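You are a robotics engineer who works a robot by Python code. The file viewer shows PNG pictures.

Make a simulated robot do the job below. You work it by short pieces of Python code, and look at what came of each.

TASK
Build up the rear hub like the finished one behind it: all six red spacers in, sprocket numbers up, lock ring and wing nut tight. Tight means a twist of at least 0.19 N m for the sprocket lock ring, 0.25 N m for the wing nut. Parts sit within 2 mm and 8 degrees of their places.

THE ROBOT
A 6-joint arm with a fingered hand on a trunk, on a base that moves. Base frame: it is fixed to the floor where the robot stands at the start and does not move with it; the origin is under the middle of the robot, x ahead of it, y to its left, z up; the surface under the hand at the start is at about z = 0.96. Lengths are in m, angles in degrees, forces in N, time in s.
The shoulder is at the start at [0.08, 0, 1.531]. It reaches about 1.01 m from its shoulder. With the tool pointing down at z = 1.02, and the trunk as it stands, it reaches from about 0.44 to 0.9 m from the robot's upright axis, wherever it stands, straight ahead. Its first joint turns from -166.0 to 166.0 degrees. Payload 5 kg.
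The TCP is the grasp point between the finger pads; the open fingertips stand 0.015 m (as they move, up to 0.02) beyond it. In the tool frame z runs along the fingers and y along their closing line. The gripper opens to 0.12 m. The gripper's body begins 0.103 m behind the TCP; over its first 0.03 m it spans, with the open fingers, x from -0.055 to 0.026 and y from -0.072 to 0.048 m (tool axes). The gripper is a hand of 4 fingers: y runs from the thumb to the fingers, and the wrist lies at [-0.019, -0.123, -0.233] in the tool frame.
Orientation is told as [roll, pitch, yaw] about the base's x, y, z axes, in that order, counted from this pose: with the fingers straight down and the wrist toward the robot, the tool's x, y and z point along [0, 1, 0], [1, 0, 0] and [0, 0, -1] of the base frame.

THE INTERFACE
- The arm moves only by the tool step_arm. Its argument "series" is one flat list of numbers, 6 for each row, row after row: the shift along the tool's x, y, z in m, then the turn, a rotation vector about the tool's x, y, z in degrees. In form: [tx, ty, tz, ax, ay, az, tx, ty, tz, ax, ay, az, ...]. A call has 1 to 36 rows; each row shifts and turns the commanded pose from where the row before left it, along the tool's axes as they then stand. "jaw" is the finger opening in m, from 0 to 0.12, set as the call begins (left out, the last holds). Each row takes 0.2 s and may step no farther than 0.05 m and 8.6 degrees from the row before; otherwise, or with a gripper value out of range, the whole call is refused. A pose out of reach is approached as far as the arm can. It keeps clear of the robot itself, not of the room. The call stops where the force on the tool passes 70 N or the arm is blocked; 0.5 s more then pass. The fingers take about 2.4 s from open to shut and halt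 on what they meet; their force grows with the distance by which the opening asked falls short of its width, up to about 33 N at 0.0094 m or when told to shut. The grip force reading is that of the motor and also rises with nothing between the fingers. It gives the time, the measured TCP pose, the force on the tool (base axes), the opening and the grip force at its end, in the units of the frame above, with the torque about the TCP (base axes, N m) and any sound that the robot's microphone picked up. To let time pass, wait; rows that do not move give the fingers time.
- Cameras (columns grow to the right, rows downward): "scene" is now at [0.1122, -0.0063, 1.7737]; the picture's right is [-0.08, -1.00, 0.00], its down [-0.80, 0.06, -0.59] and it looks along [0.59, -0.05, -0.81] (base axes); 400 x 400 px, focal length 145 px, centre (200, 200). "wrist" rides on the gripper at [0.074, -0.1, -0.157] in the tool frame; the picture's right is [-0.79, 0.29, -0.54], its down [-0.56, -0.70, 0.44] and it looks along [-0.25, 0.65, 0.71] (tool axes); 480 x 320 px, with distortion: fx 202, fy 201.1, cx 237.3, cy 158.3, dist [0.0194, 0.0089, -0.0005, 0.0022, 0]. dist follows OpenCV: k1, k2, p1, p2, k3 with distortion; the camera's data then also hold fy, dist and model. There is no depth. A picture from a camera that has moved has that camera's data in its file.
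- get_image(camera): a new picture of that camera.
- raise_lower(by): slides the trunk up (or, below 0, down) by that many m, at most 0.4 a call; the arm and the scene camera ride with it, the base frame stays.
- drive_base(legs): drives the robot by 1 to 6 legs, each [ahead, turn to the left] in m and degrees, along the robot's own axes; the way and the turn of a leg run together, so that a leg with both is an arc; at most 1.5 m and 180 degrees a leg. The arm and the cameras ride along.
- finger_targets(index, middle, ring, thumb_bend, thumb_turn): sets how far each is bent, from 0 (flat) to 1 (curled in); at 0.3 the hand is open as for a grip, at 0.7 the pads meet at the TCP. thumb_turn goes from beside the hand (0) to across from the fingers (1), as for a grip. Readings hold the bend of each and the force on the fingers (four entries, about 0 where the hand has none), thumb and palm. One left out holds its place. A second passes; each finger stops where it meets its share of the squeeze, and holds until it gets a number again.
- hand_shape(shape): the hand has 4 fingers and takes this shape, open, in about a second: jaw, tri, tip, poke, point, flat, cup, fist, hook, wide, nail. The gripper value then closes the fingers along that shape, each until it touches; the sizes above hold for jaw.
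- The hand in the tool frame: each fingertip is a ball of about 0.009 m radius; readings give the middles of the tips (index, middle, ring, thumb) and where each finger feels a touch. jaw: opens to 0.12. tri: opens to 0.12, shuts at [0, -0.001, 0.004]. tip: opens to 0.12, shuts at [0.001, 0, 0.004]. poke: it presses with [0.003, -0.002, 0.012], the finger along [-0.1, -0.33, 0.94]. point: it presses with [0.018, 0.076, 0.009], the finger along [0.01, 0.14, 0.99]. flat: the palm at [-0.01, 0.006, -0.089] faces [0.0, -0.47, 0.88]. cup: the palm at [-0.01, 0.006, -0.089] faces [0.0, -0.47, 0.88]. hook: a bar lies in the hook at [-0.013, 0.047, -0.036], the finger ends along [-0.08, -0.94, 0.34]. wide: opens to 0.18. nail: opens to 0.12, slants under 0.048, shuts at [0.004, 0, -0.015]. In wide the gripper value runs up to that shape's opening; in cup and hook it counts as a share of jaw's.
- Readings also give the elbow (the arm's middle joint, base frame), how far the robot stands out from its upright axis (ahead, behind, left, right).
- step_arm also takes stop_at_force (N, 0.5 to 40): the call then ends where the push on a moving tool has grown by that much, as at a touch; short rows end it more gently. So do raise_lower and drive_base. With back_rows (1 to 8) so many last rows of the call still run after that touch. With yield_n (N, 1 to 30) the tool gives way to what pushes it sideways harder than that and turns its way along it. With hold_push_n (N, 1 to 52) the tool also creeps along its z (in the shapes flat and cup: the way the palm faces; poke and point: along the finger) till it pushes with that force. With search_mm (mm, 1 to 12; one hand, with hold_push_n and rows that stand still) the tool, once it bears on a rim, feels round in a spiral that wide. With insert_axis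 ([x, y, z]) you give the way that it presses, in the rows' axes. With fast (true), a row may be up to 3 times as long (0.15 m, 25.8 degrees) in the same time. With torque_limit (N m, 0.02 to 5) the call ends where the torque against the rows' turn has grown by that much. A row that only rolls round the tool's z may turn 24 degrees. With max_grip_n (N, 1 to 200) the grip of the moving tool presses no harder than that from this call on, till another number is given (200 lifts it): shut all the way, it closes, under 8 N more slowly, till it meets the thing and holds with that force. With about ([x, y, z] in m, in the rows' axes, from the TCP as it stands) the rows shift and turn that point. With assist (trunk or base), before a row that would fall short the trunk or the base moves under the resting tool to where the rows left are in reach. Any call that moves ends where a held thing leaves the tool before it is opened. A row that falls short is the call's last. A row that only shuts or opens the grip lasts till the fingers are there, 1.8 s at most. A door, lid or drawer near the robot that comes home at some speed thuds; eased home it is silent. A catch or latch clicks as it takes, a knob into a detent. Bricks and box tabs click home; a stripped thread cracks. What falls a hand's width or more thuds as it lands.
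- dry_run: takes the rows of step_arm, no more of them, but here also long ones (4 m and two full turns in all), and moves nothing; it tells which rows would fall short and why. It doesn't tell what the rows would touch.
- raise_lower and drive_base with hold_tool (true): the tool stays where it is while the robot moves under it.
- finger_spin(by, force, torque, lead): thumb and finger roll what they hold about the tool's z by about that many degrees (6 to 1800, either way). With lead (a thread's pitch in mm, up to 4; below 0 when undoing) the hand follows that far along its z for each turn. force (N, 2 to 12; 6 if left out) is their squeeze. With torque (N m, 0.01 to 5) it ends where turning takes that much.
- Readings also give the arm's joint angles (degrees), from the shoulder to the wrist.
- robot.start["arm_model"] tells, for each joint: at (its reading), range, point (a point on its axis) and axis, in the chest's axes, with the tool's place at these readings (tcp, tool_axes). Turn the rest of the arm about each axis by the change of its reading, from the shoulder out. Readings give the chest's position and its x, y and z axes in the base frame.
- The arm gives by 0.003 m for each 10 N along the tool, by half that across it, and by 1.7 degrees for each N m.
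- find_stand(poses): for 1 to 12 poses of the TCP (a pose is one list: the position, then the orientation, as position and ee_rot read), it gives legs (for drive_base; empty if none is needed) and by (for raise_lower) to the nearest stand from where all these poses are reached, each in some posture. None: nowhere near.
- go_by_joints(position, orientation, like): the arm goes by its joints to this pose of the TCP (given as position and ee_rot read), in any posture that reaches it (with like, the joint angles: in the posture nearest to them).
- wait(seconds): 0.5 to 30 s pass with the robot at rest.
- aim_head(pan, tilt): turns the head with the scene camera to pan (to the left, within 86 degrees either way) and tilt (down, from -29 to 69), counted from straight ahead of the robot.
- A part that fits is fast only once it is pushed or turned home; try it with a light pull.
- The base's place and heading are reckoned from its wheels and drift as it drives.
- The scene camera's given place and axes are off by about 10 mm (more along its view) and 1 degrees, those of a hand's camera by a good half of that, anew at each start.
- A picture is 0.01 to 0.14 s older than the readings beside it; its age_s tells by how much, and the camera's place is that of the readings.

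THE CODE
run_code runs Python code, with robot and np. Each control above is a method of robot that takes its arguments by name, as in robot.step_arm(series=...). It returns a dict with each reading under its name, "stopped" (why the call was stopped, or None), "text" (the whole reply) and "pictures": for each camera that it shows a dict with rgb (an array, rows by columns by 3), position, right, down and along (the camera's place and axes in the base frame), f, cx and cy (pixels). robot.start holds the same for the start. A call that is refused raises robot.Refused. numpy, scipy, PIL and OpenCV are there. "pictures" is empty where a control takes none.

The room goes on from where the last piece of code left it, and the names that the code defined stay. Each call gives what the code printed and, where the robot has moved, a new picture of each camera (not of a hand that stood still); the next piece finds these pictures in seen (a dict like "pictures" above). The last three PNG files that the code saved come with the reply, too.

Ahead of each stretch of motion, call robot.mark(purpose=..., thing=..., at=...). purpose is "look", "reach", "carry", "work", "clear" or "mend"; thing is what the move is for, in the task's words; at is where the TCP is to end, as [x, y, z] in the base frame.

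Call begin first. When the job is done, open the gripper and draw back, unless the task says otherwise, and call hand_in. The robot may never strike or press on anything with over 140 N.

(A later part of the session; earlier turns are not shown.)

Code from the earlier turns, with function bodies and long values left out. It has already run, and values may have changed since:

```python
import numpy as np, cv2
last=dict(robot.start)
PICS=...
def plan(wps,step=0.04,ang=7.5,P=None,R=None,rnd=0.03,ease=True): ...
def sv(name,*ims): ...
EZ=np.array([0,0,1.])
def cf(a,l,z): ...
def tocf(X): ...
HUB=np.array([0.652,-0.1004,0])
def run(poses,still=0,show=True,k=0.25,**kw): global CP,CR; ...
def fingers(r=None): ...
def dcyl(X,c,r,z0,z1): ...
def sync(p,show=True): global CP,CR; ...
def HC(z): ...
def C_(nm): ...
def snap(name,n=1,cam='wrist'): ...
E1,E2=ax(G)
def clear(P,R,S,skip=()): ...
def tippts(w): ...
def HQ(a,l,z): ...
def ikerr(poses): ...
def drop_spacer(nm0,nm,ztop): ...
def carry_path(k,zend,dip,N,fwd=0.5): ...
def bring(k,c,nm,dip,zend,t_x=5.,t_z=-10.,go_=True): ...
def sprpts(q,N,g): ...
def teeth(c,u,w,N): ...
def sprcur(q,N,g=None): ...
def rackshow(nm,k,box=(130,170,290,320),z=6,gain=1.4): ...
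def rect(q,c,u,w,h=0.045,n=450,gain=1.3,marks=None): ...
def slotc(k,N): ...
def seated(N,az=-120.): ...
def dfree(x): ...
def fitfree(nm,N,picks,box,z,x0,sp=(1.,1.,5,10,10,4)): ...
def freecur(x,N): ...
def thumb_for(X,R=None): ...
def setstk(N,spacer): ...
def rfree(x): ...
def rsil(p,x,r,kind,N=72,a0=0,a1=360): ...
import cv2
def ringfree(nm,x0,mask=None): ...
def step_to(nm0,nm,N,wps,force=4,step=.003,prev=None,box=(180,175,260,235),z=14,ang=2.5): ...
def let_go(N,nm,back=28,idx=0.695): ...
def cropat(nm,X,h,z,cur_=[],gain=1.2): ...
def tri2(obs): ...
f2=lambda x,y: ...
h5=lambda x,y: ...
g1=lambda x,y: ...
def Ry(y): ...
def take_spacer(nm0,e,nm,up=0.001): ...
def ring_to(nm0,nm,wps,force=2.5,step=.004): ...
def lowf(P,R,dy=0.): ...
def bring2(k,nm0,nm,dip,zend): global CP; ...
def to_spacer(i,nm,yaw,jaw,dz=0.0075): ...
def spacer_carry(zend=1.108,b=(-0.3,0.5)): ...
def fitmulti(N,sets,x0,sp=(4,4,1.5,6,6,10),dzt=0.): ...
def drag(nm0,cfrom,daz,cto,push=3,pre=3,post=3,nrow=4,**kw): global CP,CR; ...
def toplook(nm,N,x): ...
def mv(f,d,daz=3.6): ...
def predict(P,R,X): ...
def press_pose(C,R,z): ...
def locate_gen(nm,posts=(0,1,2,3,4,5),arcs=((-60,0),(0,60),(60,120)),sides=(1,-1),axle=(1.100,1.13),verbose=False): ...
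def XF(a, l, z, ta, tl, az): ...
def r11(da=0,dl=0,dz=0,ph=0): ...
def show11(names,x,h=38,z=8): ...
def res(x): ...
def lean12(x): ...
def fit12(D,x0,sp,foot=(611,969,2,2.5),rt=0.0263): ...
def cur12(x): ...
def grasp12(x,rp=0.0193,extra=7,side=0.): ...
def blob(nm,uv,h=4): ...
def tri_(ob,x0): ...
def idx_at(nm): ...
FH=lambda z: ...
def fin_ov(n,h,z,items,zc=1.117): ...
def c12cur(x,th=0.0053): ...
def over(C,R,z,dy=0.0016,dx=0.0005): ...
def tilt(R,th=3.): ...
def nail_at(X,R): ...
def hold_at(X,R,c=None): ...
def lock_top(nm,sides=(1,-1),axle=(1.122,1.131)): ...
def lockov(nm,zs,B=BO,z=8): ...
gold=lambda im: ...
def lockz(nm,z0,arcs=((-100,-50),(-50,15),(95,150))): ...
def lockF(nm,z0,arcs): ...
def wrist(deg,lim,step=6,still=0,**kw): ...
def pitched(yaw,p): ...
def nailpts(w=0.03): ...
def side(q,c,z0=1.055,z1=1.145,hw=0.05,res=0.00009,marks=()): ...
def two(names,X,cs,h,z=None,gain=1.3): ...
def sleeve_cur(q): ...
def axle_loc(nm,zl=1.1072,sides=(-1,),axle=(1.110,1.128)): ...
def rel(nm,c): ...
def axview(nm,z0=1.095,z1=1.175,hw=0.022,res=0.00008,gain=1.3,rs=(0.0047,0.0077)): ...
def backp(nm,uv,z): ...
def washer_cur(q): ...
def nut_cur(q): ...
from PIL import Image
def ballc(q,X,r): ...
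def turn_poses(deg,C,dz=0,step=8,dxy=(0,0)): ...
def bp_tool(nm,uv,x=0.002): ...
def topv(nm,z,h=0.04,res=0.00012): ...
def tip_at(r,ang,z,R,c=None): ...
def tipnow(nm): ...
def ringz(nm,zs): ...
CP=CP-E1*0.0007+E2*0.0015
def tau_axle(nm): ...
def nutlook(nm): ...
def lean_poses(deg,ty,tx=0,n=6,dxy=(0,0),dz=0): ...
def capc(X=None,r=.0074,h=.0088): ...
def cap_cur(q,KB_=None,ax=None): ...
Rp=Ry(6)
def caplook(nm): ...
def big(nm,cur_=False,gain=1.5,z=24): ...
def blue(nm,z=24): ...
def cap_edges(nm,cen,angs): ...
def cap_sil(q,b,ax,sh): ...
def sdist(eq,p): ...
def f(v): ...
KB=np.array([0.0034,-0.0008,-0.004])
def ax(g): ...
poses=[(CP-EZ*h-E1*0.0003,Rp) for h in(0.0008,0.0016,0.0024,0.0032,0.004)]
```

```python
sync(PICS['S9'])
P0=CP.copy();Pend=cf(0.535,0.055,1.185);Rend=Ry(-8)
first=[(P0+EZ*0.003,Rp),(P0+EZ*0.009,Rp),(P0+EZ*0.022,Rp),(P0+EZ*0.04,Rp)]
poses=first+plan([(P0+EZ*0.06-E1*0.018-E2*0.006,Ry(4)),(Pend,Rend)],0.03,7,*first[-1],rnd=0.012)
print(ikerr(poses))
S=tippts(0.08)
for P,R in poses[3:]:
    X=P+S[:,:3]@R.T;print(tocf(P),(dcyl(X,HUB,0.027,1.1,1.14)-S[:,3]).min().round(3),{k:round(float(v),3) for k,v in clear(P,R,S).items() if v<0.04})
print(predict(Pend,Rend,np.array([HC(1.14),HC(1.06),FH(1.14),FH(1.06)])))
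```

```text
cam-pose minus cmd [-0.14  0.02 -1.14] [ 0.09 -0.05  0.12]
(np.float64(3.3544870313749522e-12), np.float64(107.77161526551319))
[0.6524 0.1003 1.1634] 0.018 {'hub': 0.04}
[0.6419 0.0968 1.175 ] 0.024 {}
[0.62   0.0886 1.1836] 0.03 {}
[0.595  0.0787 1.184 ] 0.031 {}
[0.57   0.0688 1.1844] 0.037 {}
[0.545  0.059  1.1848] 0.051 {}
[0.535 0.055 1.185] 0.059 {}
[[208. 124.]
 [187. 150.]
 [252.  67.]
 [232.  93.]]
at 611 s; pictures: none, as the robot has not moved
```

```python
robot.mark(purpose='clear',thing='blue cap',at=[float(x) for x in Pend])
run(poses,k=0,jaw=0.08);fingers()
snap('T1',n=6);axle_loc('T1',sides=())
q=C_('T1')
Image.fromarray(cv2.resize(np.clip(PICS['T1']['rgb'],0,255).astype(np.uint8),None,fx=3,fy=3,interpolation=cv2.INTER_CUBIC)).save('a.png')
mk=[(0.0074,1.138,(255,0,0)),(0.0097,1.1275,(0,255,0)),(0.0196,1.107,(0,200,255))]
sv('b.png',side(q,HC(0)[:2],1.03,1.16,hw=0.07,res=0.00018,marks=mk),side(q,FH(0)[:2],1.03,1.16,hw=0.07,res=0.00018,marks=mk))
```

```text
t 613.4 cf [0.535  0.056  1.1827] rpy [0.2, 0.5, -25.7] err mm [ 0.3  1.  -2.3] [0.4 0.4 0.1] F [-0.2, 0.4, -0.2] T [0.03, 0.03, -0.01] w 0.0781 g 0.0 stop: None
   bend: [0.43, 0.93, 0.95, 0.43, 0.99]
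   finger forces: [0.1, 0.0, 0.0, 0.1, 0.1, 0.0]
   fingertips: [[0.0002, 0.0474, 0.0038], [-0.0123, -0.0038, -0.0561], [-0.0323, -0.0081, -0.0667], [-0.0002, -0.0498, 0.0032]]
   joint angles: [13.2, 9.9, 0.0, 134.6, -7.6, -108.4, 7.9]
cost 21.5 
T1 [-0.5  -0.34 -1.61] [-0.056  0.045 -0.095]
[('T1', -0.18, 0.18), ('T1', 0.51, 0.77), ('T1', 0.19, 0.91), ('T1', 0.12, 0.22), ('T1', 0.1, 0.17), ('T1', -0.16, 0.22), ('T1', -0.09, 0.49), ('T1', -0.2, 0.46), ('T1', -0.11, 0.26)]
at 613 s; pictures: scene, wrist, a.png, b.png
```

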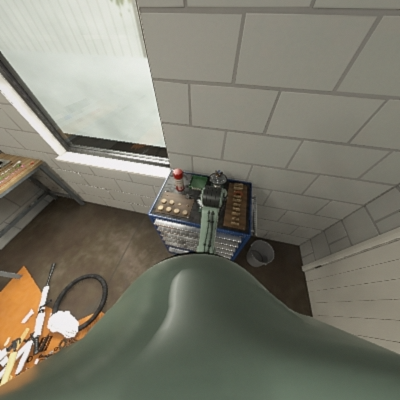

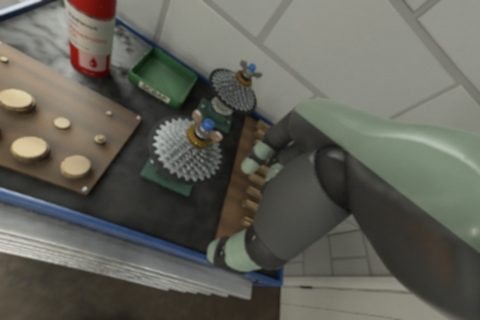

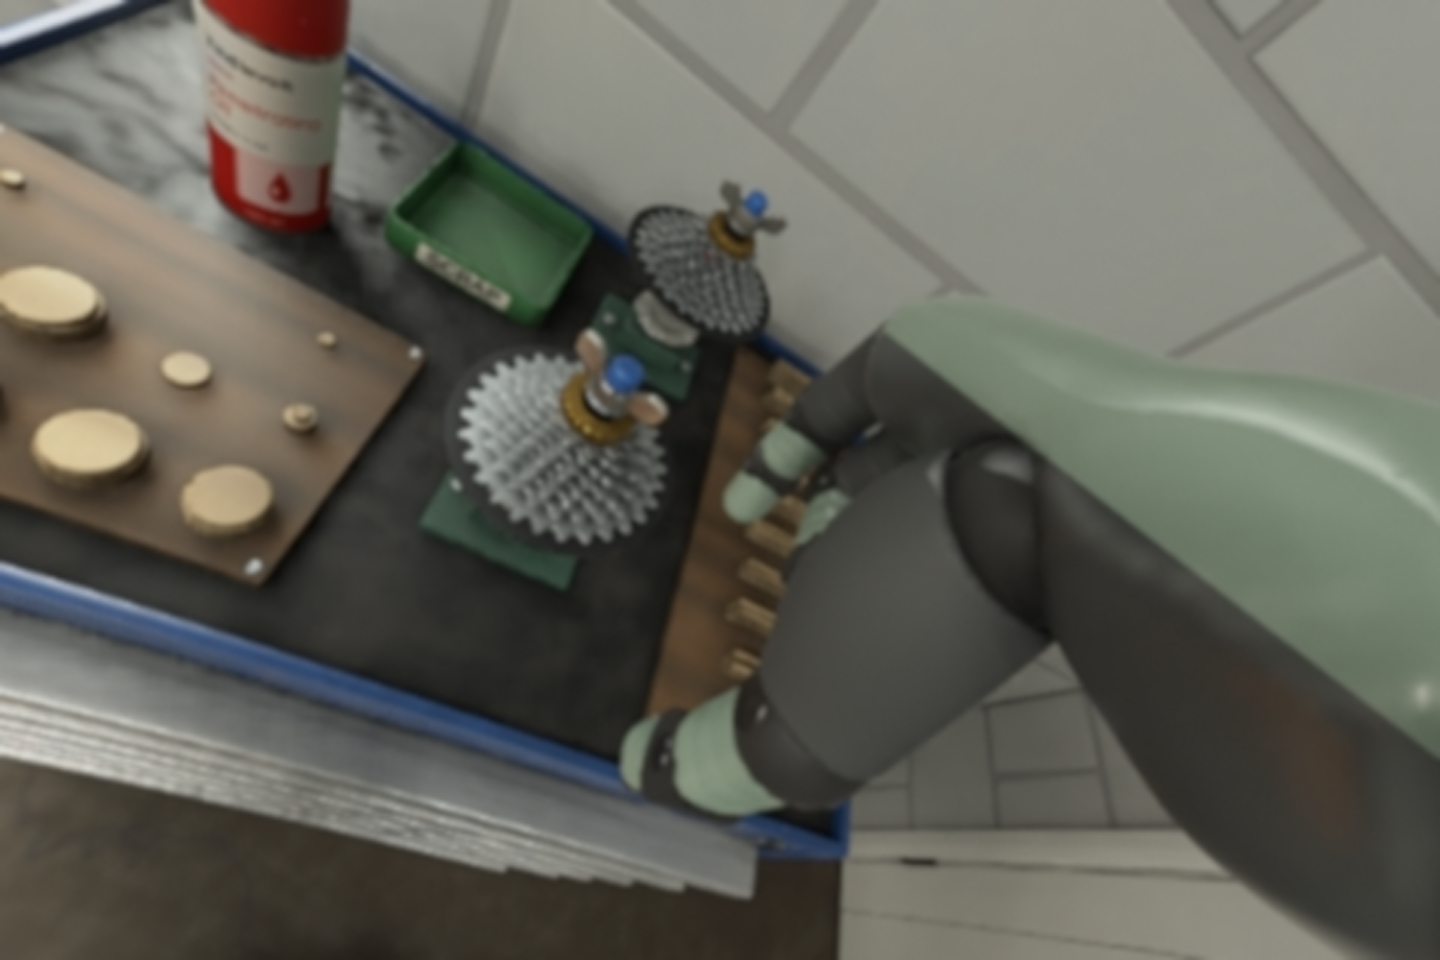

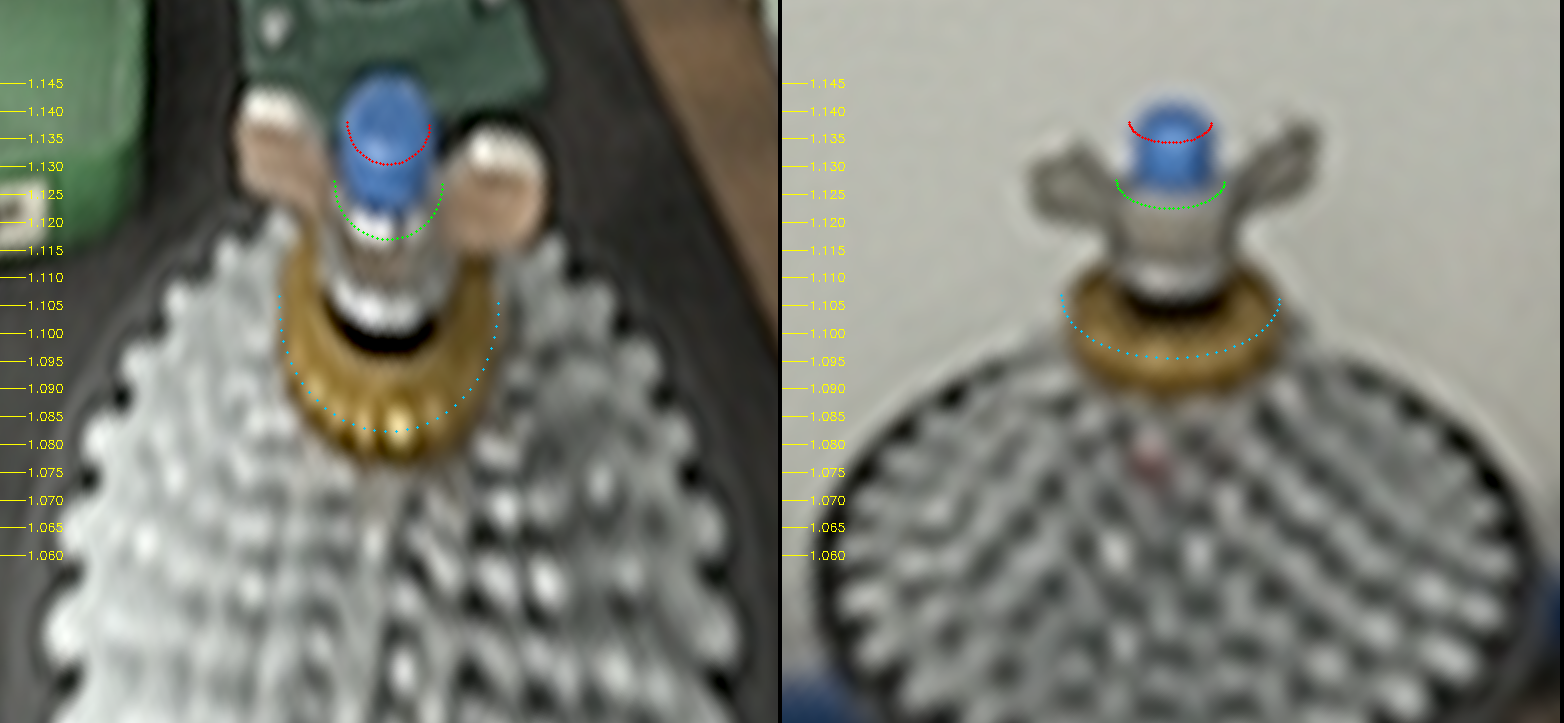

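```python
s=np.mean([robot.get_image(camera='scene')['pictures']['scene']['rgb'].astype(float) for _ in range(4)],0).astype(np.uint8)
s0=robot.start['pictures']['scene']['rgb']
sv('a.png',cv2.resize(s[155:255,140:270],None,fx=7,fy=7,interpolation=cv2.INTER_CUBIC),cv2.resize(s0[130:270,120:290],None,fx=5,fy=5,interpolation=cv2.INTER_CUBIC))
```

```text
at 613 s; pictures: a.png
```

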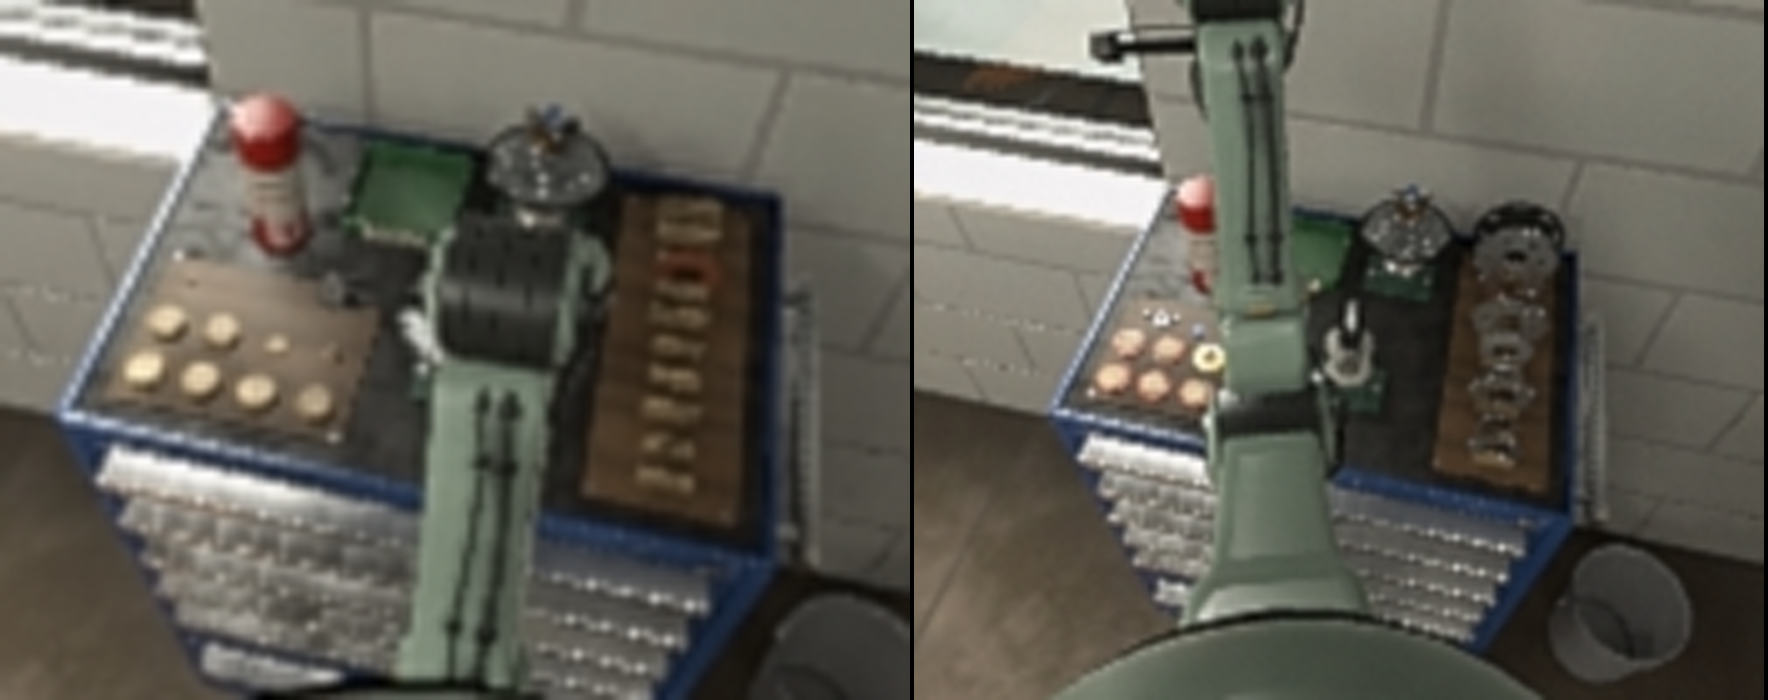

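Request:
hand_in()

```text
Handed in.
```

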